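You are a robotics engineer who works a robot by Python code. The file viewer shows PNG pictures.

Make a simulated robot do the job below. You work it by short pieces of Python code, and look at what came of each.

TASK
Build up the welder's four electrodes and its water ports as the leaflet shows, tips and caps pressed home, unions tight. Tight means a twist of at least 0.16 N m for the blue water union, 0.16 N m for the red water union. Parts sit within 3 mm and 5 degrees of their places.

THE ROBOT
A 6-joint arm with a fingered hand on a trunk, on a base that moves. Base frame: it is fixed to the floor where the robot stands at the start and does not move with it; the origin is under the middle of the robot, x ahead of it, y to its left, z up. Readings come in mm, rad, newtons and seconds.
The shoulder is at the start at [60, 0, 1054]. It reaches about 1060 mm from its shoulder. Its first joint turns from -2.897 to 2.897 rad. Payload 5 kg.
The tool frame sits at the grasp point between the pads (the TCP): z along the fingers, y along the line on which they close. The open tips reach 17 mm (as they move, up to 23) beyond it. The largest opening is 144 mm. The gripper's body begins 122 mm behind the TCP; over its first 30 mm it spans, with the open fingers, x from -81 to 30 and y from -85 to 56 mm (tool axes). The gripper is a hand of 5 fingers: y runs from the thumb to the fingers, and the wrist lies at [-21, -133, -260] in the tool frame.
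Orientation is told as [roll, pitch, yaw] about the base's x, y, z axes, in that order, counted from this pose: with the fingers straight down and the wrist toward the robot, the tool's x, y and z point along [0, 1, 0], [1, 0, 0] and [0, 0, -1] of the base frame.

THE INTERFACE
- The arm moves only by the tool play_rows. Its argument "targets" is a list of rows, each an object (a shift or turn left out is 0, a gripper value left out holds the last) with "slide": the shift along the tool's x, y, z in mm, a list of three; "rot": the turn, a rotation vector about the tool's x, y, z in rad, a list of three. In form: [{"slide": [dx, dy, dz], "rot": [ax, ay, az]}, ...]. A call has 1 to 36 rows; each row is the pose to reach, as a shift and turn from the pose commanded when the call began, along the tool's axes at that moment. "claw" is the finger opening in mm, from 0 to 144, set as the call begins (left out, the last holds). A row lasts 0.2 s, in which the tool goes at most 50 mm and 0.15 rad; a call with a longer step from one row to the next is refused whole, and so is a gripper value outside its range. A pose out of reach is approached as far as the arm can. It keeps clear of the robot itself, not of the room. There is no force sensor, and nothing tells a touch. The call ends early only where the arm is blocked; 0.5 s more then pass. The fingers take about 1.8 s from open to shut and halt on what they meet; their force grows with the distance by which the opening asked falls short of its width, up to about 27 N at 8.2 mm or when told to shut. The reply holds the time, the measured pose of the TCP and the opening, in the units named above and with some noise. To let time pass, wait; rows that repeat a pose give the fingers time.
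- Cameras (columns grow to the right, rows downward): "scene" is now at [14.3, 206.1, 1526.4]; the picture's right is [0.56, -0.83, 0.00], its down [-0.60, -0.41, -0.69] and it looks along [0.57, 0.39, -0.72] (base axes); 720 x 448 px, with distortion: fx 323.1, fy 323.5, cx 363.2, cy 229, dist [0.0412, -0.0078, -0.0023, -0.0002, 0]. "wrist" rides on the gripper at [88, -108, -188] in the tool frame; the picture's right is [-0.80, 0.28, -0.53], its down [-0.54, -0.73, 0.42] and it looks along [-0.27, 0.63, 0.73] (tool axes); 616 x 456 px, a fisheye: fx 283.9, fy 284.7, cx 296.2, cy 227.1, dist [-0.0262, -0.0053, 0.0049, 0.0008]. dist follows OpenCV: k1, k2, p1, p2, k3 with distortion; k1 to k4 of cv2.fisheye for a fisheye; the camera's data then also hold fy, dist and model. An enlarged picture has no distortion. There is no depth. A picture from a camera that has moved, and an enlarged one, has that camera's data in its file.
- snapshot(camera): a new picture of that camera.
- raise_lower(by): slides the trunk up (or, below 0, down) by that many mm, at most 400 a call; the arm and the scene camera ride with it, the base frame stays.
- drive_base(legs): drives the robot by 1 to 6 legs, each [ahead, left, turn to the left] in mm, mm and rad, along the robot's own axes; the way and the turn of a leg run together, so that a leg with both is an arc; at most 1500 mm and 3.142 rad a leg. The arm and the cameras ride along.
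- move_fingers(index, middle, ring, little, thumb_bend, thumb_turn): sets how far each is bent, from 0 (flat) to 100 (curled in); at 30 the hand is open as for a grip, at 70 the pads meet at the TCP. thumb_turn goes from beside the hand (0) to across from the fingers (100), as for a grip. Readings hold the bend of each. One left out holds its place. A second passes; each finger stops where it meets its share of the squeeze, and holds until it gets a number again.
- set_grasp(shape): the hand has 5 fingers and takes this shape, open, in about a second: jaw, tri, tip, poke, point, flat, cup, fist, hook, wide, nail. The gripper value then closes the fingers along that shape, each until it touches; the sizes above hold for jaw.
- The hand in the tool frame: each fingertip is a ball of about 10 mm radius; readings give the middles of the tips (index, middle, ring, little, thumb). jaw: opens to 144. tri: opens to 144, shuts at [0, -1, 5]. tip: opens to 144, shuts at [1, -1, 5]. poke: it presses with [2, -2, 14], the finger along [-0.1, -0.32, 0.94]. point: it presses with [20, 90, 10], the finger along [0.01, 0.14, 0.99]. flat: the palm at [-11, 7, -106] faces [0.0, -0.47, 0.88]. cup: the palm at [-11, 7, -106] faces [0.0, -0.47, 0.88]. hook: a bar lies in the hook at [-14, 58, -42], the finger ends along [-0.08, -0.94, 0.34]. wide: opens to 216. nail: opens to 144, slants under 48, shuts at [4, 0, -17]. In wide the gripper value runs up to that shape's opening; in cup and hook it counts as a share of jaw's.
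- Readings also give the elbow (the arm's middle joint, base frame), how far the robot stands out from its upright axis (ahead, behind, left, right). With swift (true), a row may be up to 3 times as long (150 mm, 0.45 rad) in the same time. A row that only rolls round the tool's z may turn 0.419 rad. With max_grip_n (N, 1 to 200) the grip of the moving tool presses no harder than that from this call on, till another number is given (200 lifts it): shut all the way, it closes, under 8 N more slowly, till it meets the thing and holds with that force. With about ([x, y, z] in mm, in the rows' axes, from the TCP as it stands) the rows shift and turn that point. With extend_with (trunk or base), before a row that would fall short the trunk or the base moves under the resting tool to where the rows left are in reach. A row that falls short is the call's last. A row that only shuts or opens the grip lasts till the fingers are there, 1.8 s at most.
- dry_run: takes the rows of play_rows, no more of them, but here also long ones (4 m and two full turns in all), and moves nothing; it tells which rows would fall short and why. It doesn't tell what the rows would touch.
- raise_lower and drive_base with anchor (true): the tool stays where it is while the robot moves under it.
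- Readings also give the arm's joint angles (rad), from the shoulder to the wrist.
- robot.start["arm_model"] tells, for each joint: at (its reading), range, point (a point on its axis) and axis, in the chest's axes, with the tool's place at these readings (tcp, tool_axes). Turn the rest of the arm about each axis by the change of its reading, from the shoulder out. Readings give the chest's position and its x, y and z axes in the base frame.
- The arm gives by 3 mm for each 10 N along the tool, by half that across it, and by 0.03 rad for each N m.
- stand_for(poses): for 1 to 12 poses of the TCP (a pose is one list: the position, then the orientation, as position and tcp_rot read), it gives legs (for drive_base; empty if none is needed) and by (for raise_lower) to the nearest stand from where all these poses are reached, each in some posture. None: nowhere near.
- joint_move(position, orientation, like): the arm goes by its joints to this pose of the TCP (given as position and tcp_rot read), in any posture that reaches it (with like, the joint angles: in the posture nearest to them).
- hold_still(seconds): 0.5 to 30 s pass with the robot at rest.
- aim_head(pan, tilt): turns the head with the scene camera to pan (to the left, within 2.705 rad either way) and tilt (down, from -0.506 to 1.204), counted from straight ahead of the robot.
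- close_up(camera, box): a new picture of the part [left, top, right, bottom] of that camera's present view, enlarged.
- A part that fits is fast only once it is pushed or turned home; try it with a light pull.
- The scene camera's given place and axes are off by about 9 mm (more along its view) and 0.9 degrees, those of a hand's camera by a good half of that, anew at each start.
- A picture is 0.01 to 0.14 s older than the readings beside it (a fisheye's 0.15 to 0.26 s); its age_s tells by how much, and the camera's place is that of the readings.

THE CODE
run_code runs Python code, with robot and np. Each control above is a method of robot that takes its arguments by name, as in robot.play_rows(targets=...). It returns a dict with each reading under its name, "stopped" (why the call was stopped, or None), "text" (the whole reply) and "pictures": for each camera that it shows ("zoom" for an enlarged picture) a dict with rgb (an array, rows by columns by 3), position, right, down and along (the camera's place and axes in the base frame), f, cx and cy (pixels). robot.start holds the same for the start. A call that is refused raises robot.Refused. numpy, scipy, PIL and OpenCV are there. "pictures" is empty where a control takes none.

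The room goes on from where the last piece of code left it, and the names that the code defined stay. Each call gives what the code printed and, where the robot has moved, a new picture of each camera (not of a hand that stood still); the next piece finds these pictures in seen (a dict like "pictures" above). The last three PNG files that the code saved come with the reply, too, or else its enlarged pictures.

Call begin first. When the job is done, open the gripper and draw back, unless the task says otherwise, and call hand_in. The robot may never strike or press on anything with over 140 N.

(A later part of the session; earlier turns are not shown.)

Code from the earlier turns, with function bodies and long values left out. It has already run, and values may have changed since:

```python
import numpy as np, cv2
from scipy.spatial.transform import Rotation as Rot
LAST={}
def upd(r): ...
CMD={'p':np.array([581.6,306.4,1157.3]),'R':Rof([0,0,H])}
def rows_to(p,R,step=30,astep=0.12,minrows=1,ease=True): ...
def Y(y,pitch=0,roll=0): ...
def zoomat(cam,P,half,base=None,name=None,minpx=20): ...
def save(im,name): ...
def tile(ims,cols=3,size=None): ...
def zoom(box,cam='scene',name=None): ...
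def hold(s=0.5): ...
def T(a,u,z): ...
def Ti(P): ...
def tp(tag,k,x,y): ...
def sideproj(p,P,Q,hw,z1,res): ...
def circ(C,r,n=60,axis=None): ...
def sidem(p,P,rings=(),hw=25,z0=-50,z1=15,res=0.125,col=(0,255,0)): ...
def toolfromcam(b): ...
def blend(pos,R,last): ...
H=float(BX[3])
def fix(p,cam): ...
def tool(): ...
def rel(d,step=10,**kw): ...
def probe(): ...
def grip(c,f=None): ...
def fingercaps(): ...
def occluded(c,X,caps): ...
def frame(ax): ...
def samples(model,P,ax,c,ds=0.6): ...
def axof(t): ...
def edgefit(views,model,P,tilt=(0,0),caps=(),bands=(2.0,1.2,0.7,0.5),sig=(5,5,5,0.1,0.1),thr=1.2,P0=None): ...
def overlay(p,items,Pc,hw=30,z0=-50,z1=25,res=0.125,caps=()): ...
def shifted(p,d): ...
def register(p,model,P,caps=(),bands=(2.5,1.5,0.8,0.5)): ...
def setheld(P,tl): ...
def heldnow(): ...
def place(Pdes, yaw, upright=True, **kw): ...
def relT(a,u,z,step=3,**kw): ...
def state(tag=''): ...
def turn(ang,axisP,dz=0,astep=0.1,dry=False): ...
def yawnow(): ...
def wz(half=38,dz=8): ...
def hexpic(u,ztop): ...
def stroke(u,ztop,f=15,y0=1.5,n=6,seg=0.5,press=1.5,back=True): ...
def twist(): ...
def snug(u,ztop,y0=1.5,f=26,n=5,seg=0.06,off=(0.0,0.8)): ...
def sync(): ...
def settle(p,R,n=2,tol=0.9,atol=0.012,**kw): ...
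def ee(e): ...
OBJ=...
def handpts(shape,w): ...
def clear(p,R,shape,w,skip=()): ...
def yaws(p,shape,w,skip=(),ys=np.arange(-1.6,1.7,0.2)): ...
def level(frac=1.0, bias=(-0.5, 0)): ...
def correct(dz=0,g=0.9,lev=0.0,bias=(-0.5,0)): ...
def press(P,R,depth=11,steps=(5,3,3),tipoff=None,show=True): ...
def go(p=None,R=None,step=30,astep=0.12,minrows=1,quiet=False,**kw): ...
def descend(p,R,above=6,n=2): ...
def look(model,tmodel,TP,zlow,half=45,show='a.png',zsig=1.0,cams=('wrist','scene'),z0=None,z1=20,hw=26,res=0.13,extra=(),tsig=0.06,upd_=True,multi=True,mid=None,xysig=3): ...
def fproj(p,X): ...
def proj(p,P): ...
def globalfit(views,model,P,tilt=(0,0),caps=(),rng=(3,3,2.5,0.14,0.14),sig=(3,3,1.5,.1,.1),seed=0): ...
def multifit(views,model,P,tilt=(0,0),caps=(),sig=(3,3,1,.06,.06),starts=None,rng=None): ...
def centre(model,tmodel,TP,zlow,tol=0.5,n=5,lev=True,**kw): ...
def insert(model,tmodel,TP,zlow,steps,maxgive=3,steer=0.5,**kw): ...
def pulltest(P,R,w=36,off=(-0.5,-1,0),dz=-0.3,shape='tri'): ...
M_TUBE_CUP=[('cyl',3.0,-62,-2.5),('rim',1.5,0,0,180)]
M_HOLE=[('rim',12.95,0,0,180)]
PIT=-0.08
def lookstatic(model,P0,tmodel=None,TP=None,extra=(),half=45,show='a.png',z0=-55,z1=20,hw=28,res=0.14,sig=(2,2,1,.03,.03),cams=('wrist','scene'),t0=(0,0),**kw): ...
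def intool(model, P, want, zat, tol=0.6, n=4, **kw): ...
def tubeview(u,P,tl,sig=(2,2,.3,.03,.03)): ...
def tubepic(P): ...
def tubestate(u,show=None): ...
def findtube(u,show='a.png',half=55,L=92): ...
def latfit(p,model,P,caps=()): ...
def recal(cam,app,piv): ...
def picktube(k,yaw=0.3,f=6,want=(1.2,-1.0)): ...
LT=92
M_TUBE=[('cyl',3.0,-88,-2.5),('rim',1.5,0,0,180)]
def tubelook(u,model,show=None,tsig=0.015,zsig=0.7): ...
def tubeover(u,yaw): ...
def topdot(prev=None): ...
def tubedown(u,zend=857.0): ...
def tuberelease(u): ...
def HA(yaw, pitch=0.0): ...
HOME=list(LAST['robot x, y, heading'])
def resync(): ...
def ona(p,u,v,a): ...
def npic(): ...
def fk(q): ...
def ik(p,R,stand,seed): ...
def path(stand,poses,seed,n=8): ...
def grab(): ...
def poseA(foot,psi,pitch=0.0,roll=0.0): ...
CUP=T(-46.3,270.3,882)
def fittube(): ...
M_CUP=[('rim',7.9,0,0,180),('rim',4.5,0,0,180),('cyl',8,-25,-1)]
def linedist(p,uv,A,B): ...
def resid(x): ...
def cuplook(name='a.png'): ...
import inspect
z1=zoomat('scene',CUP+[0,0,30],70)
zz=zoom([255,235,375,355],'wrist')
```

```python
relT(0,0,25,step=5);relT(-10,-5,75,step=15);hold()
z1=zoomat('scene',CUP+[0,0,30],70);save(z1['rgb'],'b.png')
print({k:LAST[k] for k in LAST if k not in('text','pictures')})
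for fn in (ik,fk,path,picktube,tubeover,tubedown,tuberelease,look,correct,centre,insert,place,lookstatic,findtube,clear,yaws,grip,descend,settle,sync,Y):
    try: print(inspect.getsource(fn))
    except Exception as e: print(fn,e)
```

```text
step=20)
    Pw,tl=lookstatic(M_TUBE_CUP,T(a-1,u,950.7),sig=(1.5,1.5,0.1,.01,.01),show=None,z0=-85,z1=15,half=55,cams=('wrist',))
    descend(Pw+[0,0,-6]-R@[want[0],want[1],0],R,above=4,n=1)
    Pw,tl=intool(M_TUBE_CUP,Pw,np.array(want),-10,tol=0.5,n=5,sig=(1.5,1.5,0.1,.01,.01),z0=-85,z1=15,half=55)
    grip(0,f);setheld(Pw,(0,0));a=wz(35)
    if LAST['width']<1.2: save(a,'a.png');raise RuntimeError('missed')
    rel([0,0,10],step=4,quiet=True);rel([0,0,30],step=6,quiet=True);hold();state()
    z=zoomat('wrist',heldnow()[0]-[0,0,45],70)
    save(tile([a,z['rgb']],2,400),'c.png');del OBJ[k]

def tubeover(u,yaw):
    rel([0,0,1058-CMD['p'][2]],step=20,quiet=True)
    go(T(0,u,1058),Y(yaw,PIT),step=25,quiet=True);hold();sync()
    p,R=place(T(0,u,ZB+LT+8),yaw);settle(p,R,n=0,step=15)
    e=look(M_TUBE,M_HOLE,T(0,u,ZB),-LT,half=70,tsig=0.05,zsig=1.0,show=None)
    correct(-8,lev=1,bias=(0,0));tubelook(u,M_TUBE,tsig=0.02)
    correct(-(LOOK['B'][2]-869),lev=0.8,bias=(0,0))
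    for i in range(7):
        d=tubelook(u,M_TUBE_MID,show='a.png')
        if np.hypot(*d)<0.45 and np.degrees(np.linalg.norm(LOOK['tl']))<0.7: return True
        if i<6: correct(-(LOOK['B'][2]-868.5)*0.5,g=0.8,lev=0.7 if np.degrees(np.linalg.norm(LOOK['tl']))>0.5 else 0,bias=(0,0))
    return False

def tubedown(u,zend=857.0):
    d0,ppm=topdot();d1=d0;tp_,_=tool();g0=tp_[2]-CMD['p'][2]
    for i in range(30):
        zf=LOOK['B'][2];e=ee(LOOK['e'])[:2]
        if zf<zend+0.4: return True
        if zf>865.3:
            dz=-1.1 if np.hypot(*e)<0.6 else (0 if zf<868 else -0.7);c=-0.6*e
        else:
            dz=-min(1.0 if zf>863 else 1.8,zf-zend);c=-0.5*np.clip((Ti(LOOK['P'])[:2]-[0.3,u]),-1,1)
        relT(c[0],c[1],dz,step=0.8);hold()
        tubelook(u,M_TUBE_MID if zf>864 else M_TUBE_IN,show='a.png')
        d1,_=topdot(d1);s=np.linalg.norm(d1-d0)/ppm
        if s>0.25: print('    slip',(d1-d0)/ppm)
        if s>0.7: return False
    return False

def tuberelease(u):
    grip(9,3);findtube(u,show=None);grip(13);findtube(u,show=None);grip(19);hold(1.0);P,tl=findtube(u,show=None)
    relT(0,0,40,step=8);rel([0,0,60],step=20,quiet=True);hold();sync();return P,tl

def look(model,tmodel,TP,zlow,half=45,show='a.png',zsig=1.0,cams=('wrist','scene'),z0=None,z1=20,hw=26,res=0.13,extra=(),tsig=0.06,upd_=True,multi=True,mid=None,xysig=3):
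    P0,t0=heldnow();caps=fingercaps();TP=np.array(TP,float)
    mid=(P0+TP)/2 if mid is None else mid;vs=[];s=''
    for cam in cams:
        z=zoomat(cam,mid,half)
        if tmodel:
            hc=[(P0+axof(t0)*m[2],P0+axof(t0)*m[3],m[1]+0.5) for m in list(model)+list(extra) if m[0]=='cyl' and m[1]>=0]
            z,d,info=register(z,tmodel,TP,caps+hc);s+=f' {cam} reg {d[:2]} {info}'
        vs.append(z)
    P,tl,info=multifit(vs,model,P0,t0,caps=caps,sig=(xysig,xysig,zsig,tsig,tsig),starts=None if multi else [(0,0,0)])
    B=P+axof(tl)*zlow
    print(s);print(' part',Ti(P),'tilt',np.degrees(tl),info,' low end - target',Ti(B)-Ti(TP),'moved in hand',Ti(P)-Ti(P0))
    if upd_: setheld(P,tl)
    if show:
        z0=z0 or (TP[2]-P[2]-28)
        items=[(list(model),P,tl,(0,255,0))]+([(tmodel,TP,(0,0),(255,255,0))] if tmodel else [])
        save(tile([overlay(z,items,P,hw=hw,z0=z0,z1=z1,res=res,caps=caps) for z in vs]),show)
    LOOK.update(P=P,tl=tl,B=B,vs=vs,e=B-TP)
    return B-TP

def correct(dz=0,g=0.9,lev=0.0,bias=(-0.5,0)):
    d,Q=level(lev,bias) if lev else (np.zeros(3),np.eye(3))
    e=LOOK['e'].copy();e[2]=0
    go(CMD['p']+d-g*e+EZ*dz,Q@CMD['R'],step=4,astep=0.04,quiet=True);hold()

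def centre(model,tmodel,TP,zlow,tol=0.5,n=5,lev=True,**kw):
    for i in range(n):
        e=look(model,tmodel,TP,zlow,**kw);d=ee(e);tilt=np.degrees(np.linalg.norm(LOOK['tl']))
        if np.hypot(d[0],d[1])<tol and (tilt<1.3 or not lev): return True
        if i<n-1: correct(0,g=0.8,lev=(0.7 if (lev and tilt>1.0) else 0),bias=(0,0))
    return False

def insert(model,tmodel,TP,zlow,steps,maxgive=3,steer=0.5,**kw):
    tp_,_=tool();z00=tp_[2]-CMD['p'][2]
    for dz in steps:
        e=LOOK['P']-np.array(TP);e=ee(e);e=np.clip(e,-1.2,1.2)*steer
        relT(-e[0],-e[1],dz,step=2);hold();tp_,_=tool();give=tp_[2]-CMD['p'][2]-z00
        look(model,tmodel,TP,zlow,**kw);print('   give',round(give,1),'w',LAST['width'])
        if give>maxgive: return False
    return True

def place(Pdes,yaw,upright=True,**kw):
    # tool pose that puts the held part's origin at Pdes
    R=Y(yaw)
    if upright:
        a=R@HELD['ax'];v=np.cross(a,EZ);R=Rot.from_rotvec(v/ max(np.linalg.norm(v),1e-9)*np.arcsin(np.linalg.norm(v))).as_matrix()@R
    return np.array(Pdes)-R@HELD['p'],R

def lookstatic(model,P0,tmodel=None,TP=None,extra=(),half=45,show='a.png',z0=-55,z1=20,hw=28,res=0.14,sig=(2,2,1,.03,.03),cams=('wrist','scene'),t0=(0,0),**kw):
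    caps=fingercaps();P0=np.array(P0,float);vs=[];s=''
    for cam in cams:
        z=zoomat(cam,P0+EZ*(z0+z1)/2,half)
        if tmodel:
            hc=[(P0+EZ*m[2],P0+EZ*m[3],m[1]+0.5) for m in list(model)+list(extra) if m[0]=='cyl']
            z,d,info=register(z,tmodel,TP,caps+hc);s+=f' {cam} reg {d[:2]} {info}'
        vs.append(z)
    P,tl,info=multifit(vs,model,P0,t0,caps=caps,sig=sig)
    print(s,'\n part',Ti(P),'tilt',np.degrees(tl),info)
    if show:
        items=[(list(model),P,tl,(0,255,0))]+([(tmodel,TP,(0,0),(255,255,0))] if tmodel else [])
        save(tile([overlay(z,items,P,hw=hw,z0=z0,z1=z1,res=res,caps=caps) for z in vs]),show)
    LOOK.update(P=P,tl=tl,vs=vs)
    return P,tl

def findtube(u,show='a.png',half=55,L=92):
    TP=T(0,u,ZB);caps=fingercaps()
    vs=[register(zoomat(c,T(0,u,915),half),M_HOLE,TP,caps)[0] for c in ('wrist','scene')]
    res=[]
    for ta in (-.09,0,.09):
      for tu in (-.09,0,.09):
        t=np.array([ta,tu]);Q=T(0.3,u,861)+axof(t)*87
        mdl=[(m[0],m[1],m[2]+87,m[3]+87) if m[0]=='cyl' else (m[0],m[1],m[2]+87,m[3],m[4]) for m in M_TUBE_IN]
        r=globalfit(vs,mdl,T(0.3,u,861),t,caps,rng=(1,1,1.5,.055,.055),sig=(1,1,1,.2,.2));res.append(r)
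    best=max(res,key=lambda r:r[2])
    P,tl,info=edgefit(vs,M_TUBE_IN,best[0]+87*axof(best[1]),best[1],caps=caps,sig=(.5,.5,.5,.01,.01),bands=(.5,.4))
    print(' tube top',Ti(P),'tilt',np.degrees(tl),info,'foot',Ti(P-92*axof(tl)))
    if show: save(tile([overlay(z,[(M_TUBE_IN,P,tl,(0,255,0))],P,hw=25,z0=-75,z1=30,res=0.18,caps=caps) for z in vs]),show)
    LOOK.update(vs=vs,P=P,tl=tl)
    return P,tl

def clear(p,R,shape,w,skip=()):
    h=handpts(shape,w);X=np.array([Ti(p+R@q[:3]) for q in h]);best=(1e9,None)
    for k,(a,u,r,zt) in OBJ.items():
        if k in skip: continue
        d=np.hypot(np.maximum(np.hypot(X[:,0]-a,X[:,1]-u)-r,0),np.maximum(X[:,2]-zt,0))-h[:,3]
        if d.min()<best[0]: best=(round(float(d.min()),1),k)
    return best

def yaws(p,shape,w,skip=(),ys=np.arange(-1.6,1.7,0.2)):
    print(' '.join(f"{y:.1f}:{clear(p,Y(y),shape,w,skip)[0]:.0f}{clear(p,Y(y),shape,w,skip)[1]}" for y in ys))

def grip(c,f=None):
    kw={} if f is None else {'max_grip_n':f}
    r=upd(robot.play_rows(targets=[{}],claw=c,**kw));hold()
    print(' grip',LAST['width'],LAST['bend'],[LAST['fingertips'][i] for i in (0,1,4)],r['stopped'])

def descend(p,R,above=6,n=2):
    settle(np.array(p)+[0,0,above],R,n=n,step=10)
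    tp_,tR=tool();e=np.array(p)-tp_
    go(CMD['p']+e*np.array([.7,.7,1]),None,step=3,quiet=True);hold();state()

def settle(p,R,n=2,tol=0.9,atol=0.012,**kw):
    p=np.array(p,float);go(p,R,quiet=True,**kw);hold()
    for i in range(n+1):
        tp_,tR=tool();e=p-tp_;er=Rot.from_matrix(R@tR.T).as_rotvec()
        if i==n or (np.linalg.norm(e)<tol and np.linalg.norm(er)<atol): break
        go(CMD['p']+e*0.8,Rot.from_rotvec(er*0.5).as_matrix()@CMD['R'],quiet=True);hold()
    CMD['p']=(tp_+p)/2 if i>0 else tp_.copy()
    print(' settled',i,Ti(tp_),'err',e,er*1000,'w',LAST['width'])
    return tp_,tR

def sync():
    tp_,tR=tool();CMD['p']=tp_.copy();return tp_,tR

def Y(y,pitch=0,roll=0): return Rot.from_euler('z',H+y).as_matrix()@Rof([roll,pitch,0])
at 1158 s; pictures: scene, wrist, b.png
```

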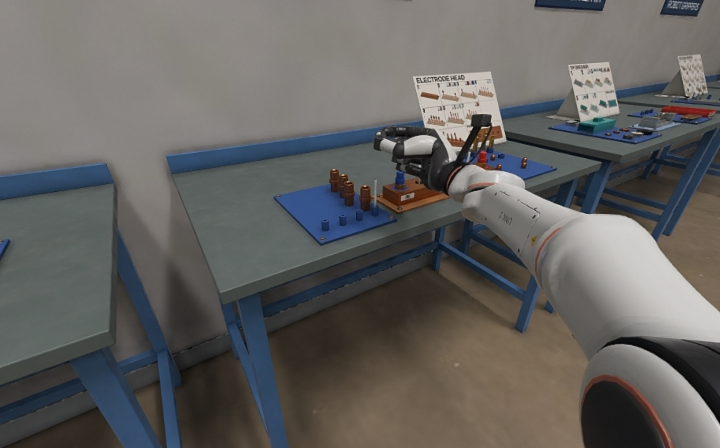

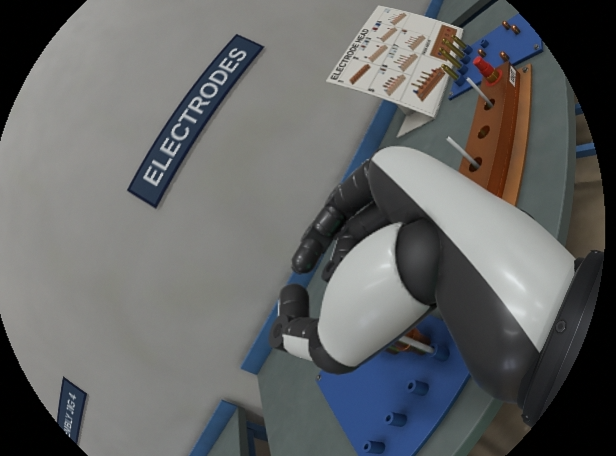

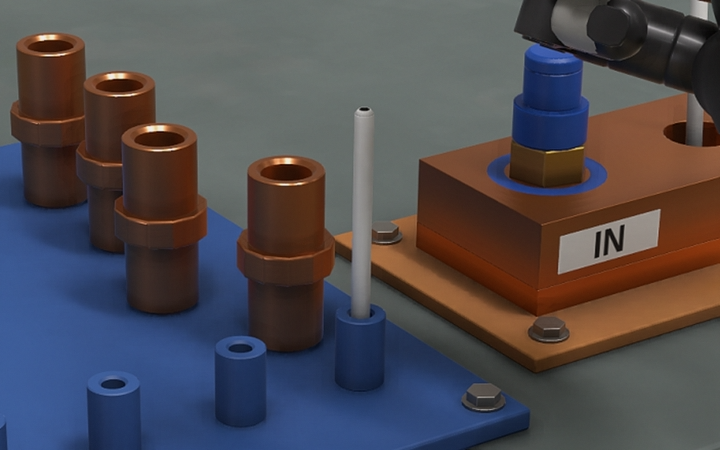

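```python
print({k:LAST[k] for k in LAST if k not in('text','pictures')})
r=upd(robot.raise_lower(by=round(1054-LAST['chest'][2]))) if isinstance(LAST.get('chest'),list) else None
print(r and r['text'])
```

```text
{'stopped': None, 't': 1157.7, 'position': [494.0, 724.2, 1051.9], 'tcp_rot': [1.696, 0.005, -0.767], 'width': 11.8, 'shape': 'nail', 'bend': [73.0, 93.0, 95.0, 96.0, 52.0, 100.0], 'fingertips': [[3.0, 15.6, -15.7], [-12.2, -6.5, -68.1], [-35.6, -10.1, -79.0], [-52.2, -11.8, -87.9], [3.0, -17.0, -16.6]], 'joint angles': [0.091, 0.03, 0.0, 1.766, 1.806, 0.812, -0.621], 'elbow': [-147.8, 815.6, 1053.6], 'trunk travel left (down, up)': [-109.0, 481.0], 'robot x, y, heading': [-245.5, 857.5, -0.377], 'stands out': [793.0, 319.0, 319.0, 319.0], 'chest position': [-243.5, 861.2, 698.5], 'chest axes': [[0.9306, -0.3662, -0.0009], [0.3662, 0.9306, -0.0004], [0.001, 0.0, 1.0]], 'head pan, tilt': [-0.002, 0.499]}
None
at 1158 s; pictures: none, as the robot has not moved
```

```python
r=upd(robot.raise_lower(by=355));print(r['text']);resync();state()
stand=(*Ti(np.array(LAST['chest position']))[:2],LAST['robot x, y, heading'][2]-H,LAST['chest position'][2])
print(stand)
q0=LAST['joint angles']
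for y in (-0.585,0.0,0.6):
    pt=T(-150,280,1200)
    q,e,pts=path(stand,[(CMD['p'],CMD['R']),(pt,Y(y))],q0,n=14);print(y,q,e,pts[3],pts[5])
    rows=rows_to(pt,Y(y),40,0.14,1)
    print(len(rows),robot.dry_run(targets=rows)['text'])
print([ (j['range']) for j in robot.start['arm_model']['joints']] if 'joints' in robot.start['arm_model'] else robot.start['arm_model'])
print(robot.start['joint angles'])
```

```text
t: 1162.5
position: [494.7, 724.0, 1405.9]
tcp_rot: [1.695, 0.006, -0.767]
width: 11.8
shape: nail
bend: [73.0, 93.0, 95.0, 96.0, 52.0, 100.0]
fingertips: [[3.0, 15.6, -15.7], [-12.2, -6.5, -68.1], [-35.6, -10.1, -79.0], [-52.2, -11.8, -87.9], [3.0, -17.0, -16.6]]
joint angles: [0.091, 0.03, 0.0, 1.768, 1.806, 0.812, -0.621]
elbow: [-146.8, 816.1, 1408.6]
trunk travel left (down, up): [-464.0, 126.0]
robot x, y, heading: [-245.5, 857.5, -0.377]
stands out: [793.0, 319.0, 319.0, 319.0]
chest position: [-243.4, 860.2, 1055.1]
chest axes: [[0.9306, -0.3662, -0.0009], [0.3662, 0.9306, -0.0004], [0.001, 0.0, 1.0]]
head pan, tilt: [-0.002, 0.499]
 cmd [ -44.59  271.29 1406.2 ] tool [ -44.59  271.29 1406.2 ] rot err [0. 0. 0.] w 11.8 [[3.0, 15.6, -15.7], [-12.2, -6.5, -68.1], [3.0, -17.0, -16.6]]
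(np.float64(-738.8787725661463), np.float64(556.84109372058), -0.5845801410498903, 1055.0)
-0.585 [-0.45  0.36  0.    1.35  1.38  0.87  0.04] 1.2736740401469036e-10 [-645.53  503.96 1407.85] [-272.9   335.86 1460.15]
13 every row is in reach
fingertips at the last pose, as now bent (base frame): [[405.0, 707.0, 1217.0], [379.0, 700.0, 1269.0], [367.0, 681.0, 1280.0], [359.0, 666.0, 1289.0], [374.0, 718.0, 1218.0]]
0.0 [-0.3   0.44  0.    1.25  1.84  1.01 -0.86] 1.3328648986747547e-10 [-625.08  481.77 1402.73] [-283.32  258.73 1460.14]
14 every row is in reach
fingertips at the last pose, as now bent (base frame): [[404.0, 717.0, 1216.0], [386.0, 696.0, 1269.0], [387.0, 673.0, 1280.0], [388.0, 656.0, 1289.0], [372.0, 709.0, 1218.0]]
0.6 [-0.22  0.66  0.    0.97  1.87  1.51 -1.64] 1.2088205552335169e-09 [-569.05  431.99 1377.35] [-248.03  187.2  1460.15]
16 every row is in reach
fingertips at the last pose, as now bent (base frame): [[397.0, 724.0, 1216.0], [394.0, 697.0, 1269.0], [408.0, 678.0, 1280.0], [419.0, 665.0, 1289.0], [375.0, 699.0, 1218.0]]
{'at': [0.38275, -0.3002, 0.0, 1.93313, -0.00332, 1.07495, -0.77754], 'range': [[-2.86234, 2.86234], [-1.46608, 2.05949], [0.0, 0.0], [0.03491, 2.56563], [-2.86234, 2.86234], [-2.86234, 2.86234], [-3.00197, 3.00197]], 'point': [[59.7, -0.2, -171.4], [59.6, -0.2, 0.3], [30.5, 11.5, 101.6], [-2.8, 24.8, 349.7], [121.0, -25.0, 380.7], [379.3, -129.0, 363.4], [421.5, -129.0, 307.5]], 'axis': [[0.0003, 0.0002, -1.0], [0.3734, 0.9277, 0.0003], [0.0, 0.0, 0.0], [0.3734, 0.9277, 0.0003], [0.9259, -0.3727, -0.0619], [0.7863, 0.617, -0.0335], [0.6021, 0.0, -0.7984]], 'slides': [False, False, False, False, False, False, False], 'tcp': [512.7, -107.7, 103.3], 'tool_axes': [[0.0002, 1.0, 0.0002], [1.0, -0.0002, 0.0003], [0.0003, 0.0002, -1.0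]]}
[0.382, -0.3, 0.0, 1.934, -0.003, 1.075, -0.777]
at 1163 s; pictures: scene, wrist
```

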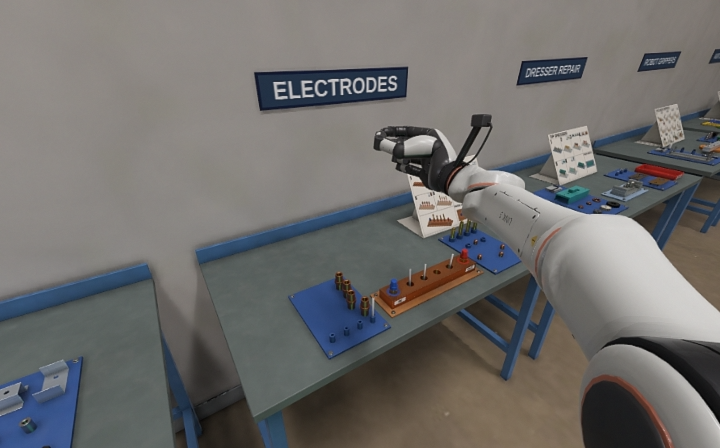

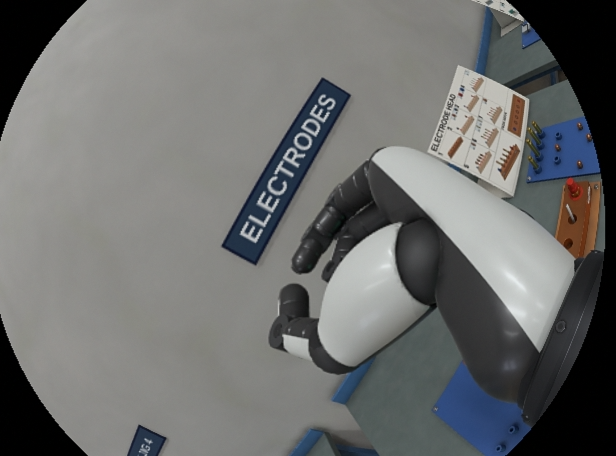

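```python
qs=robot.start['joint angles']
C=Rot.from_euler('z',H+stand[2]).as_matrix();c=T(stand[0],stand[1],stand[3])
pp,RR,_=fk(np.array(qs));ps=c+C@pp;Rs=C@RR
print(Ti(ps))
for pt in (T(-150,280,1200),T(-310,270,1200)):
    print('from start',path(stand,[(ps,Rs),(pt,Y(-0.585))],qs,n=14)[:2])
    print('from now  ',path(stand,[(CMD['p'],CMD['R']),(pt,Y(-0.585))],q0,n=14)[:2])
print('to start',path(stand,[(CMD['p'],CMD['R']),(ps,Rs)],q0,n=20)[:2])
```

```text
[-864.71  148.41 1421.54]
from start (array([-0.45,  0.36,  0.  ,  1.35,  1.38,  0.87,  0.04]), np.float64(3.850132243977281e-11))
from now   (array([-0.45,  0.36,  0.  ,  1.35,  1.38,  0.87,  0.04]), np.float64(1.2736740401469036e-10))
from start (array([-0.22, -0.02,  0.  ,  1.7 ,  1.55,  0.88, -0.24]), np.float64(2.2571874510111398e-10))
from now   (array([-0.22, -0.02,  0.  ,  1.7 ,  1.55,  0.88, -0.24]), np.float64(1.0909846873987859e-10))
to start (array([ 0.38, -0.3 ,  0.  ,  1.93,  6.28,  1.07, -0.78]), np.float64(6.226582725543295e-15))
at 1163 s; pictures: none, as the robot has not moved
```

```python
q0=np.array(robot.start['arm_model']['at']);qn=LAST['joint angles']
pp,RR,_=fk(np.array(qs));print(pp)
ps=c+C@pp;Rs=C@RR
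for pt in (T(-150,280,1200),T(-310,270,1200)):
    print('from start',path(stand,[(ps,Rs),(pt,Y(-0.585))],qs,n=14)[:2])
    print('from now  ',path(stand,[(CMD['p'],CMD['R']),(pt,Y(-0.585))],qn,n=14)[:2])
print('to start',path(stand,[(CMD['p'],CMD['R']),(ps,Rs)],qn,n=20)[:2])
```

```text
[ 512.63 -107.18  102.77]
from start (array([-0.16,  0.03,  0.  ,  1.51, -0.43,  1.13, -0.11]), np.float64(9.825237142469276e-13))
from now   (array([-0.16,  0.03,  0.  ,  1.51, -0.43,  1.13, -0.11]), np.float64(1.2734661759548888e-10))
from start (array([ 0.07, -0.35,  0.  ,  1.87, -0.26,  1.14, -0.4 ]), np.float64(1.2263100223774313e-15))
from now   (array([ 0.07, -0.35,  0.  ,  1.87, -0.26,  1.14, -0.4 ]), np.float64(1.092650313581342e-10))
to start (array([ 0.38, -0.3 ,  0.  ,  1.93, -0.  ,  1.07, -0.78]), np.float64(5.2868820458928295e-12))
at 1163 s; pictures: none, as the robot has not moved
```

```python
go(T(-270,270,1200),Y(-0.585),step=40,astep=0.13)
def driveto(x,y,h):
    X,Yy,Hh=LAST['robot x, y, heading'];d=np.array([x-X,y-Yy]);c_,s_=np.cos(Hh),np.sin(Hh)
    return [float(c_*d[0]+s_*d[1]),float(-s_*d[0]+c_*d[1]),float(h-Hh)]
r=upd(robot.drive_base(legs=[[0,0,HOME[2]-LAST['robot x, y, heading'][2]]]));print(r['stopped'],r['robot x, y, heading'])
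l=driveto(*HOME);print(l)
r=upd(robot.drive_base(legs=[[0,l[1],0]]));print(r['stopped'],r['robot x, y, heading'])
l=driveto(*HOME);print(l)
r=upd(robot.drive_base(legs=[l]));print(r['stopped'],r['robot x, y, heading'])
upd(robot.aim_head(pan=-0.202,tilt=0.798));resync();state();print(LAST['chest position'])
```

```text
t1166.4 pos [273.4, 674.7, 1203.5] rot [-0.008, -0.002, -0.374] w 11.8 stop None err [-1.13 -1.45  3.5 ]
None [-244.7, 862.4, 0.205]
[184.02467690710853, -600.4338750347404, -0.010999999999999982]
None [-121.7, 274.7, 0.22]
[183.21596735082707, -2.749419520676362, -0.025999999999999995]
None [55.8, 310.8, 0.193]
 cmd [ -10.96  -32.26 1202.68] tool [ -10.96  -32.26 1202.68] rot err [0. 0. 0.] w 11.8 [[3.0, 15.6, -15.7], [-12.2, -6.5, -68.1], [3.0, -17.0, -16.6]]
[56.1, 312.0, 1054.2]
at 1175 s; pictures: scene, wrist
```

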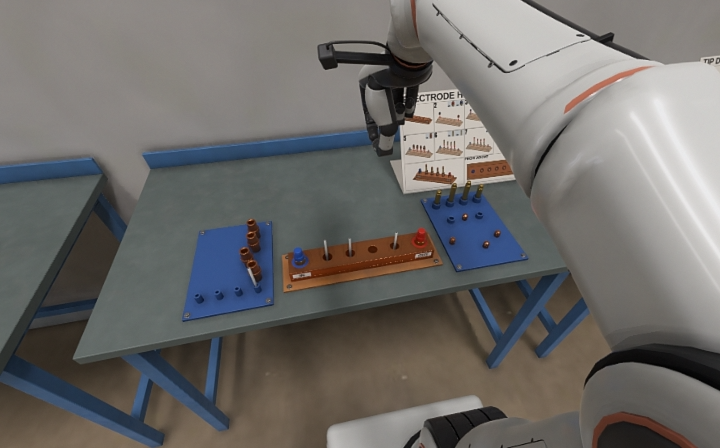

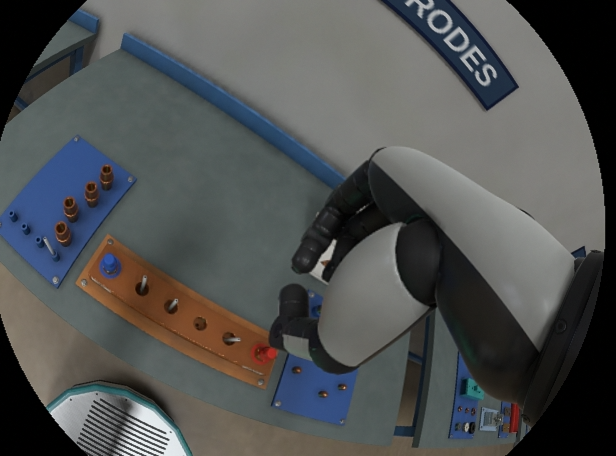

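```python
print(M_HOLE,M_TUBE_CUP,M_CUP,PIT)
for cam in ('scene','wrist'):
    for u in (90,-30,-90):
        z=zoomat(cam,T(0,u,890),35)
        r=globalfit([z],M_HOLE,T(0,u,890),rng=(6,6,.01,1e-4,1e-4),sig=(20,20,1,1,1));print(cam,u,ee(r[0]-T(0,u,890)),r[2:])
    for u in (315.0,359.9):
        z=zoomat(cam,T(-46.3,u,882),35)
        r=globalfit([z],M_CUP,T(-46.3,u,882),rng=(6,6,.01,1e-4,1e-4),sig=(20,20,1,1,1));print(cam,u,ee(r[0]-T(-46.3,u,882)),r[2:])
save(zoomat('scene',T(0,0,900),130)['rgb'],'a.png')
```

```text
[('rim', 12.95, 0, 0, 180)] [('cyl', 3.0, -62, -2.5), ('rim', 1.5, 0, 0, 180)] [('rim', 7.9, 0, 0, 180), ('rim', 4.5, 0, 0, 180), ('cyl', 8, -25, -1)] -0.08
scene 90 [-0.11 -0.29 -0.01] (np.float64(27.947588995071577), 50)
scene -30 [-0.17  0.18 -0.01] (np.float64(32.89949036903616), 50)
scene -90 [-0.15  0.34  0.  ] (np.float64(28.838336062851443), 50)
scene 315.0 [ 1.17 -1.03 -0.01] (np.float64(49.498640037586355), 106)
scene 359.9 [ 1.13 -1.08 -0.01] (np.float64(52.71120658569821), 106)
wrist 90 [-0.08 -0.97  0.01] (np.float64(31.171360678529805), 50)
wrist -30 [-0.31 -0.64  0.01] (np.float64(36.49122635040131), 50)
wrist -90 [-0.37 -0.64  0.01] (np.float64(31.474543036234127), 50)
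wrist 315.0 [ 1.81 -1.85 -0.  ] (np.float64(56.159379339199916), 106)
wrist 359.9 [ 1.89 -2.   -0.  ] (np.float64(53.978724435470134), 106)
at 1175 s; pictures: a.png
```

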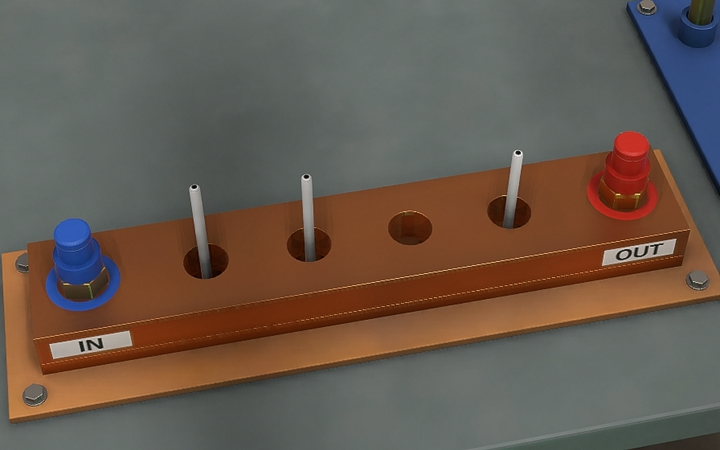

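```python
upd(robot.set_grasp(shape='tip'))
OBJ['w1']=[-45.6,270.3,3,951]
yaws(T(-45.6,270.3,945),'tip',24,skip=('w1',))
R=Y(0.3,PIT)
go(T(-45.6,270.3,1060),R,step=35,quiet=True,claw=24);hold();sync()
settle(T(-45.6,270.3,985),R,n=0,step=20)
caps=fingercaps()
vs=[zoomat(c,T(-45.6,270.3,915),55) for c in ('wrist','scene')]
MC=[(m[0],m[1],m[2]+80,m[3]+80) if m[0]=='cyl' else (m[0],m[1],m[2]+80,m[3],m[4]) for m in M_TUBE_CUP]
r=globalfit(vs,MC,T(-45.3,269.5,870.7),(0,0),caps,rng=(2,2,2,.07,.07),sig=(2,2,1.5,.2,.2))
Pw=r[0]+80*axof(r[1]);print(Ti(Pw),np.degrees(r[1]),r[2:])
save(tile([overlay(z,[(M_TUBE_CUP,Pw,r[1],(0,255,0))],Pw,hw=25,z0=-85,z1=25,res=0.2,caps=caps) for z in vs]),'a.png')
```

```text
-1.6:26H1 -1.4:24H1 -1.2:21H1 -1.0:18H1 -0.8:16H1 -0.6:14H1 -0.4:13H1 -0.2:12H1 -0.0:12H1 0.2:12H1 0.4:13H1 0.6:14H1 0.8:16H1 1.0:18H1 1.2:21H1 1.4:24H1 1.6:28H1
 settled 0 [-43.37 269.64 985.78] err [-2.31  0.19 -0.78] [1.37 2.25 1.17] w 23.1
[-44.   270.16 948.88] [-0.12  0.03] (np.float64(203.96158544948017), 262)
at 1181 s; pictures: scene, wrist, a.png
```

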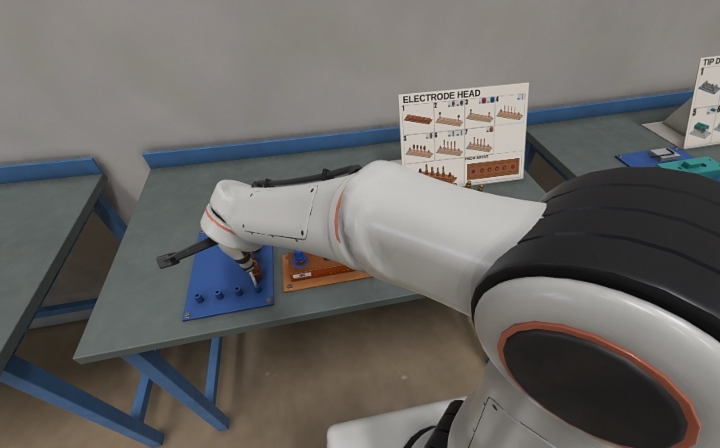

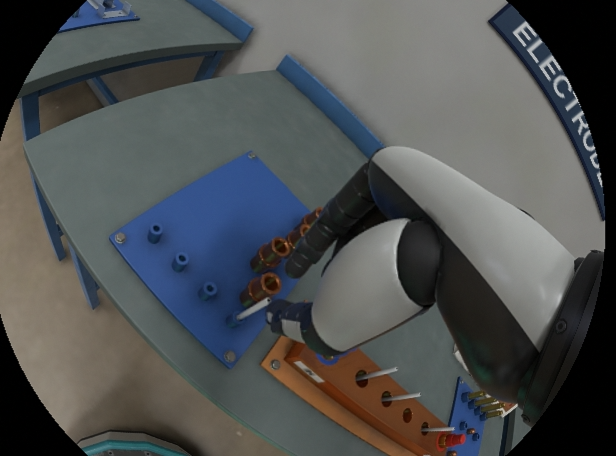

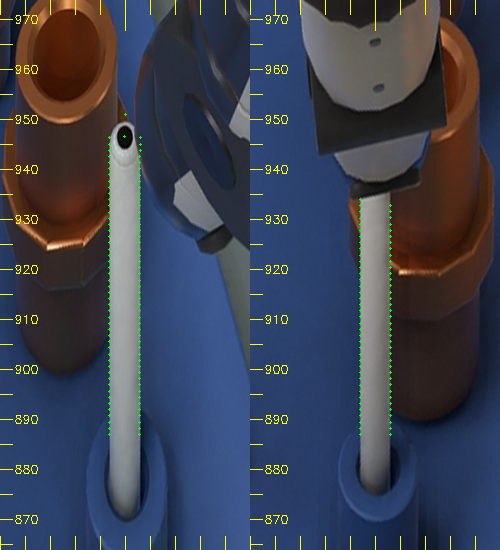

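```python
go(T(-20,250,1010),Y(1.5,PIT),step=25,quiet=True);hold();sync()
caps=fingercaps();vs=[]
for c_ in ('wrist','scene'):
    z=zoomat(c_,T(-45.6,290,915),55)
    r=globalfit([z],M_CUP,T(-46.3,315,882),rng=(4,4,.01,1e-4,1e-4),sig=(9,9,1,1,1));print(c_,ee(r[0]-T(-46.3,315,882)),r[2:])
    vs.append(z)
r=globalfit(vs,MC,T(-45.3,269.5,869.7),(0,0),caps,rng=(2.5,2.5,4,.07,.07),sig=(2,2,3,.2,.2))
Pw=r[0]+80*axof(r[1]);print(Ti(Pw),np.degrees(r[1]),r[2:])
save(tile([overlay(z,[(M_TUBE_CUP,Pw,r[1],(0,255,0))],Pw,hw=25,z0=-85,z1=25,res=0.2,caps=caps) for z in vs]),'a.png')
```

```text
wrist [-0.11  0.08 -0.01] (np.float64(55.775582328106374), 106)
scene [ 1.08 -1.03 -0.01] (np.float64(49.74160201387068), 106)
[-47.56 268.95 952.71] [0.11 0.07] (np.float64(235.2050685153653), 304)
at 1184 s; pictures: scene, wrist, a.png
```

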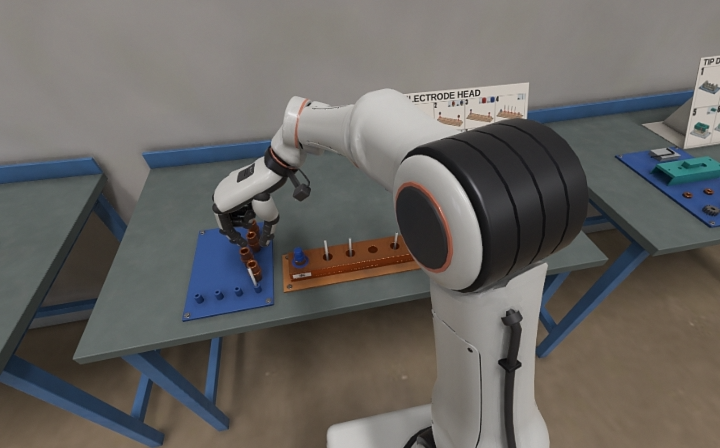

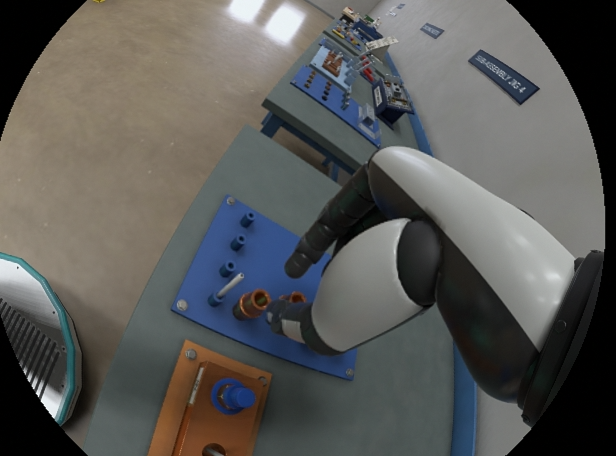

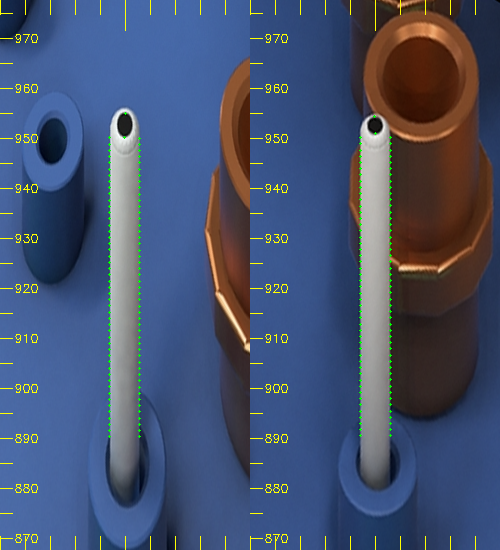

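```python
a_,u_=-46.8,269.8;R=Y(0.3,PIT);want=(1.2,-1.0)
go(T(a_,u_,1010),R,quiet=True,claw=24);hold();sync()
settle(T(a_,u_,972),R,n=0,step=20)
Pw,tl=lookstatic(M_TUBE_CUP,T(a_,u_,950.7),sig=(1.5,1.5,0.1,.01,.01),show=None,z0=-85,z1=15,half=55,cams=('wrist',))
descend(Pw+[0,0,-6]-R@[want[0],want[1],0],R,above=4,n=1)
Pw,tl=intool(M_TUBE_CUP,Pw,np.array(want),-10,tol=0.5,n=5,sig=(1.5,1.5,0.1,.01,.01),z0=-85,z1=15,half=55)
a1=wz(35)
grip(0,6);setheld(Pw,(0,0));a2=wz(35)
save(tile([a1,a2],2,500),'a.png')
```

```text
settled 0 [-45.64 270.54 972.19] err [-0.98 -0.96 -0.19] [ 1.3  -0.86 -2.03] w 23.1
 
 part [-47.56 270.88 950.69] tilt [-0.2  -0.01] [(170, 204), np.float64(0.8)]
 settled 0 [-45.77 269.92 949.38] err [-0.5   0.01 -0.62] [ 2.15 -0.01 -2.65] w 23.1
 cmd [-46.11 269.99 944.77] tool [-46.85 269.38 945.53] rot err [-1.23  0.57  2.92] w 23.1 [[-0.3, 21.7, 6.1], [-12.1, -4.9, -67.5], [0.0, -24.4, 3.9]]
 
 part [-47.12 271.05 950.69] tilt [-0.14 -0.01] [(204, 204), np.float64(0.79)]
   in tool [ 1.67 -0.12  4.84]
 grip 0.0 [68.0, 98.0, 99.0, 100.0, 69.0, 100.0] [[2.0, 8.5, 5.4], [-11.9, -6.2, -76.9], [-0.5, -12.3, 3.9]] None
at 1193 s; pictures: scene, wrist, a.png
```

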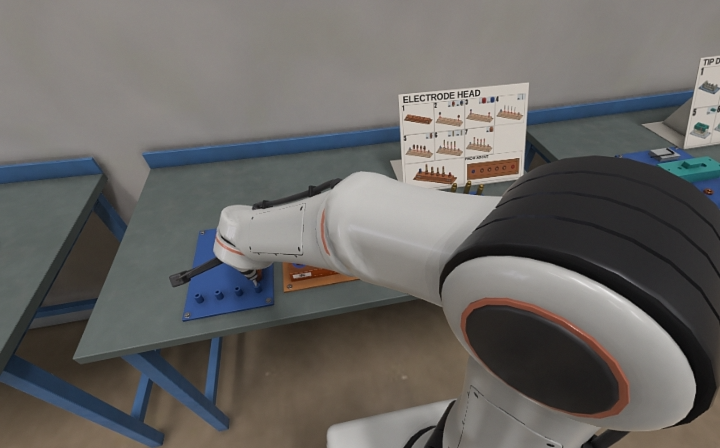

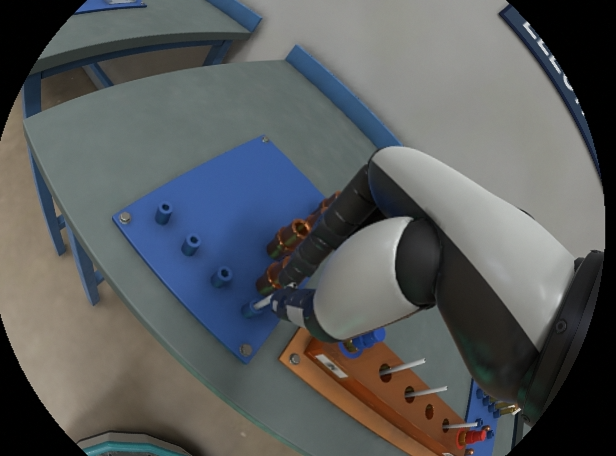

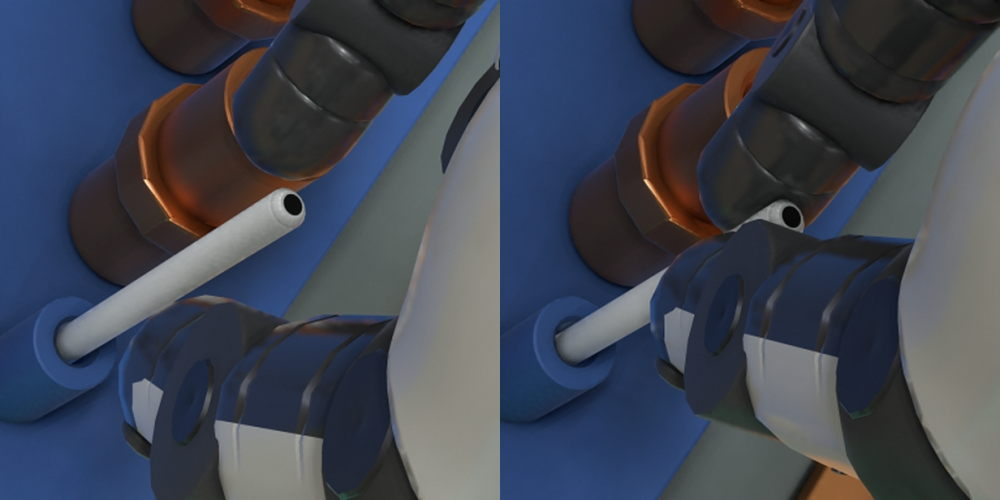

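```python
grip(14,6)
Pw,tl=intool(M_TUBE_CUP,Pw,np.array((0.9,-1.2)),-10,tol=0.4,n=4,sig=(1.5,1.5,0.1,.02,.02),z0=-85,z1=15,half=55)
a1=wz(35)
grip(3,6);setheld(Pw,(0,0));a2=wz(35)
hold(1.0);state()
save(tile([a1,a2],2,500),'a.png')
```

```text
grip 14.1 [65.0, 93.0, 95.0, 96.0, 66.0, 100.0] [[0.4, 17.4, 6.9], [-13.0, -6.0, -68.2], [0.1, -17.9, 3.9]] None
 
 part [-46.25 270.68 950.69] tilt [ 0.37 -0.14] [(154, 204), np.float64(0.77)]
   in tool [1.11 0.51 4.9 ]
 
 part [-46.18 270.82 950.68] tilt [ 0.51 -0.17] [(146, 204), np.float64(0.77)]
   in tool [ 0.68 -1.01  4.05]
 grip 2.8 [69.0, 97.0, 99.0, 100.0, 69.0, 100.0] [[2.2, 11.0, 6.4], [-12.3, -5.5, -76.1], [0.9, -12.2, 4.0]] None
 cmd [-44.7  270.63 944.77] tool [-45.39 270.42 945.01] rot err [-1.51  0.72  2.34] w 1.0 [[2.2, 11.0, 6.4], [-11.8, -4.3, -77.6], [0.9, -12.2, 4.0]]
at 1198 s; pictures: scene, wrist, a.png
```

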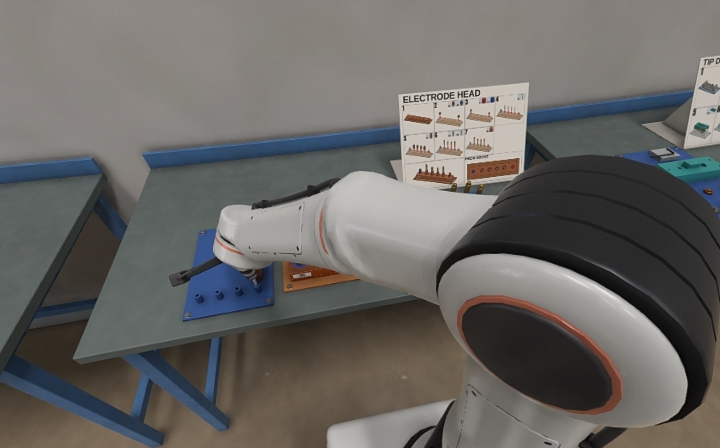

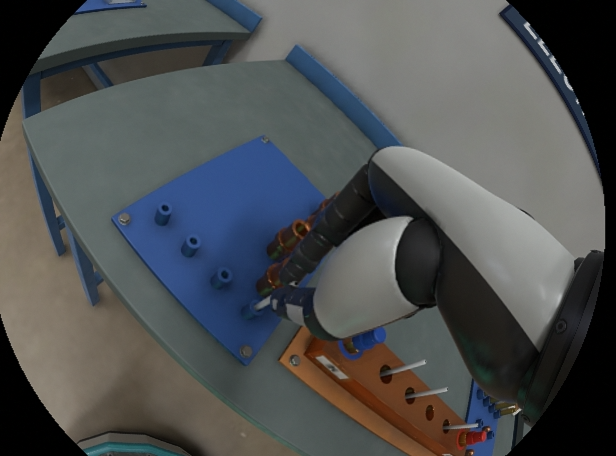

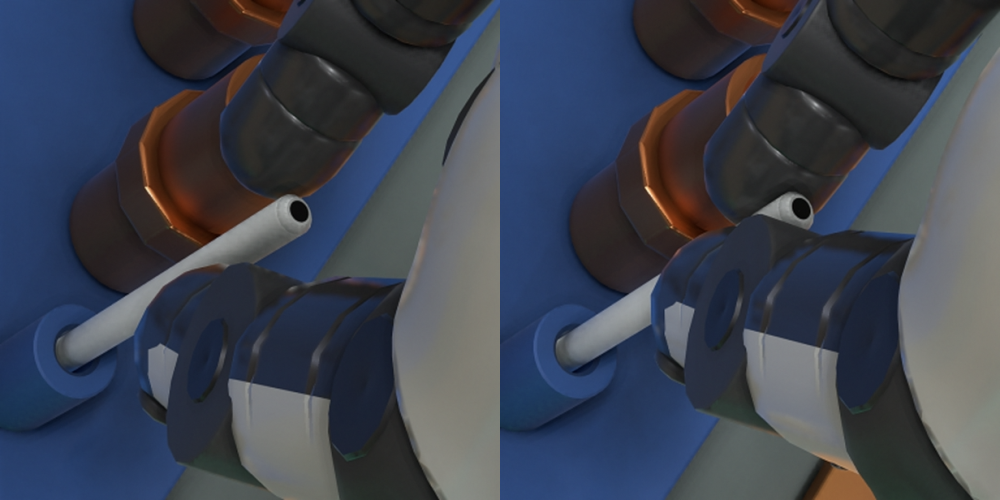

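```python
d0,ppm=topdot();print(d0,ppm)
rel([0,0,8],step=3,quiet=True)
for i in range(4):
    hold(2.0);d1,_=topdot(d0);print((d1-d0)/ppm,LAST['width'],[LAST['fingertips'][i] for i in (0,4)])
save(wz(35),'a.png')
```

```text
[247. 303.] 10.213333333333333
[0.29 0.59] 0.0 [[2.0, 10.7, 7.1], [0.4, -12.8, 5.4]]
[0.1  0.59] 0.0 [[1.7, 10.9, 6.0], [0.4, -12.8, 5.4]]
[0.1  0.59] 0.0 [[1.7, 10.9, 6.0], [0.4, -12.8, 5.4]]
[0.1  0.59] 0.0 [[1.7, 10.9, 6.0], [0.4, -12.8, 5.4]]
at 1208 s; pictures: scene, wrist, a.png
```

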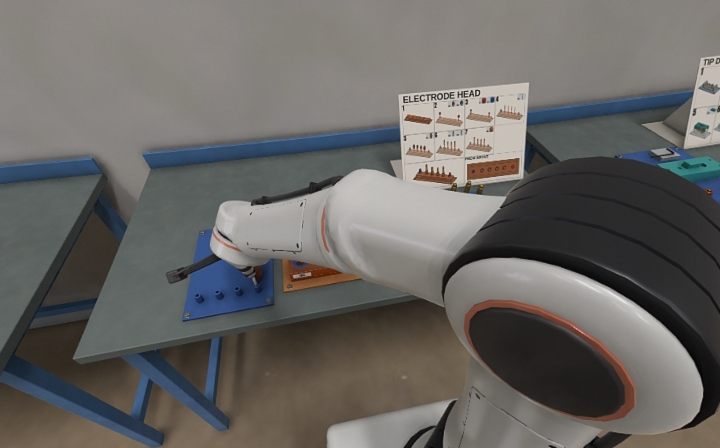

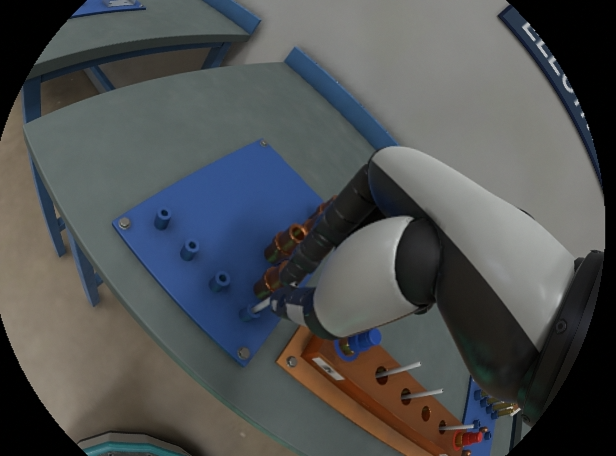

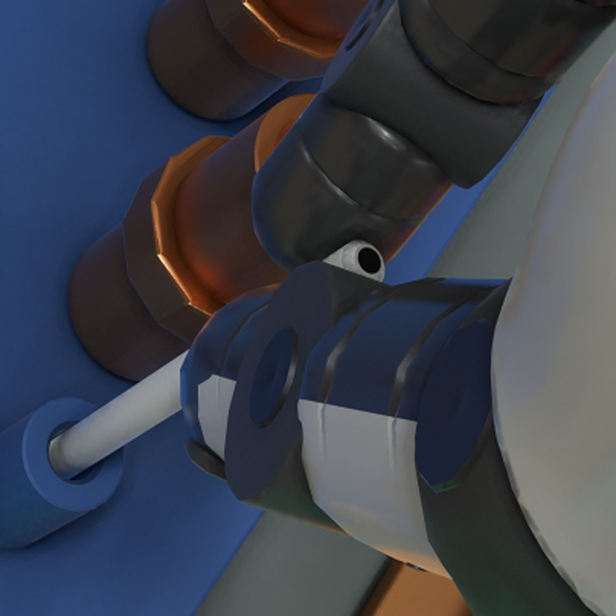

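```python
d0,ppm=topdot(d1)
rel([0,0,22],step=4,quiet=True)
for i in range(3):
    hold(1.5);d1,_=topdot(d0);print((d1-d0)/ppm,LAST['width'],[LAST['fingertips'][i] for i in (0,4)])
save(zoomat('wrist',heldnow()[0]-[0,0,45],60)['rgb'],'a.png')
e=look(M_TUBE,None,T(-46.3,270.3,882),-LT,half=70,tsig=0.05,zsig=1.0,show='b.png')
```

```text
[-0.1   0.29] 0.0 [[1.7, 10.9, 6.0], [0.4, -12.8, 5.4]]
[-0.1   0.29] 0.0 [[1.7, 10.9, 6.0], [0.4, -12.8, 5.4]]
[-0.1   0.29] 0.0 [[1.7, 10.9, 6.0], [0.4, -12.8, 5.4]]

 part [-42.79 270.08 976.85] tilt [-2.09  0.12] [(144, 290), (137, 290), np.float64(0.65)]  low end - target [ 6.87 -0.42  2.91] moved in hand [ 3.5  -1.43 -1.98]
at 1214 s; pictures: scene, wrist, a.png, b.png
```

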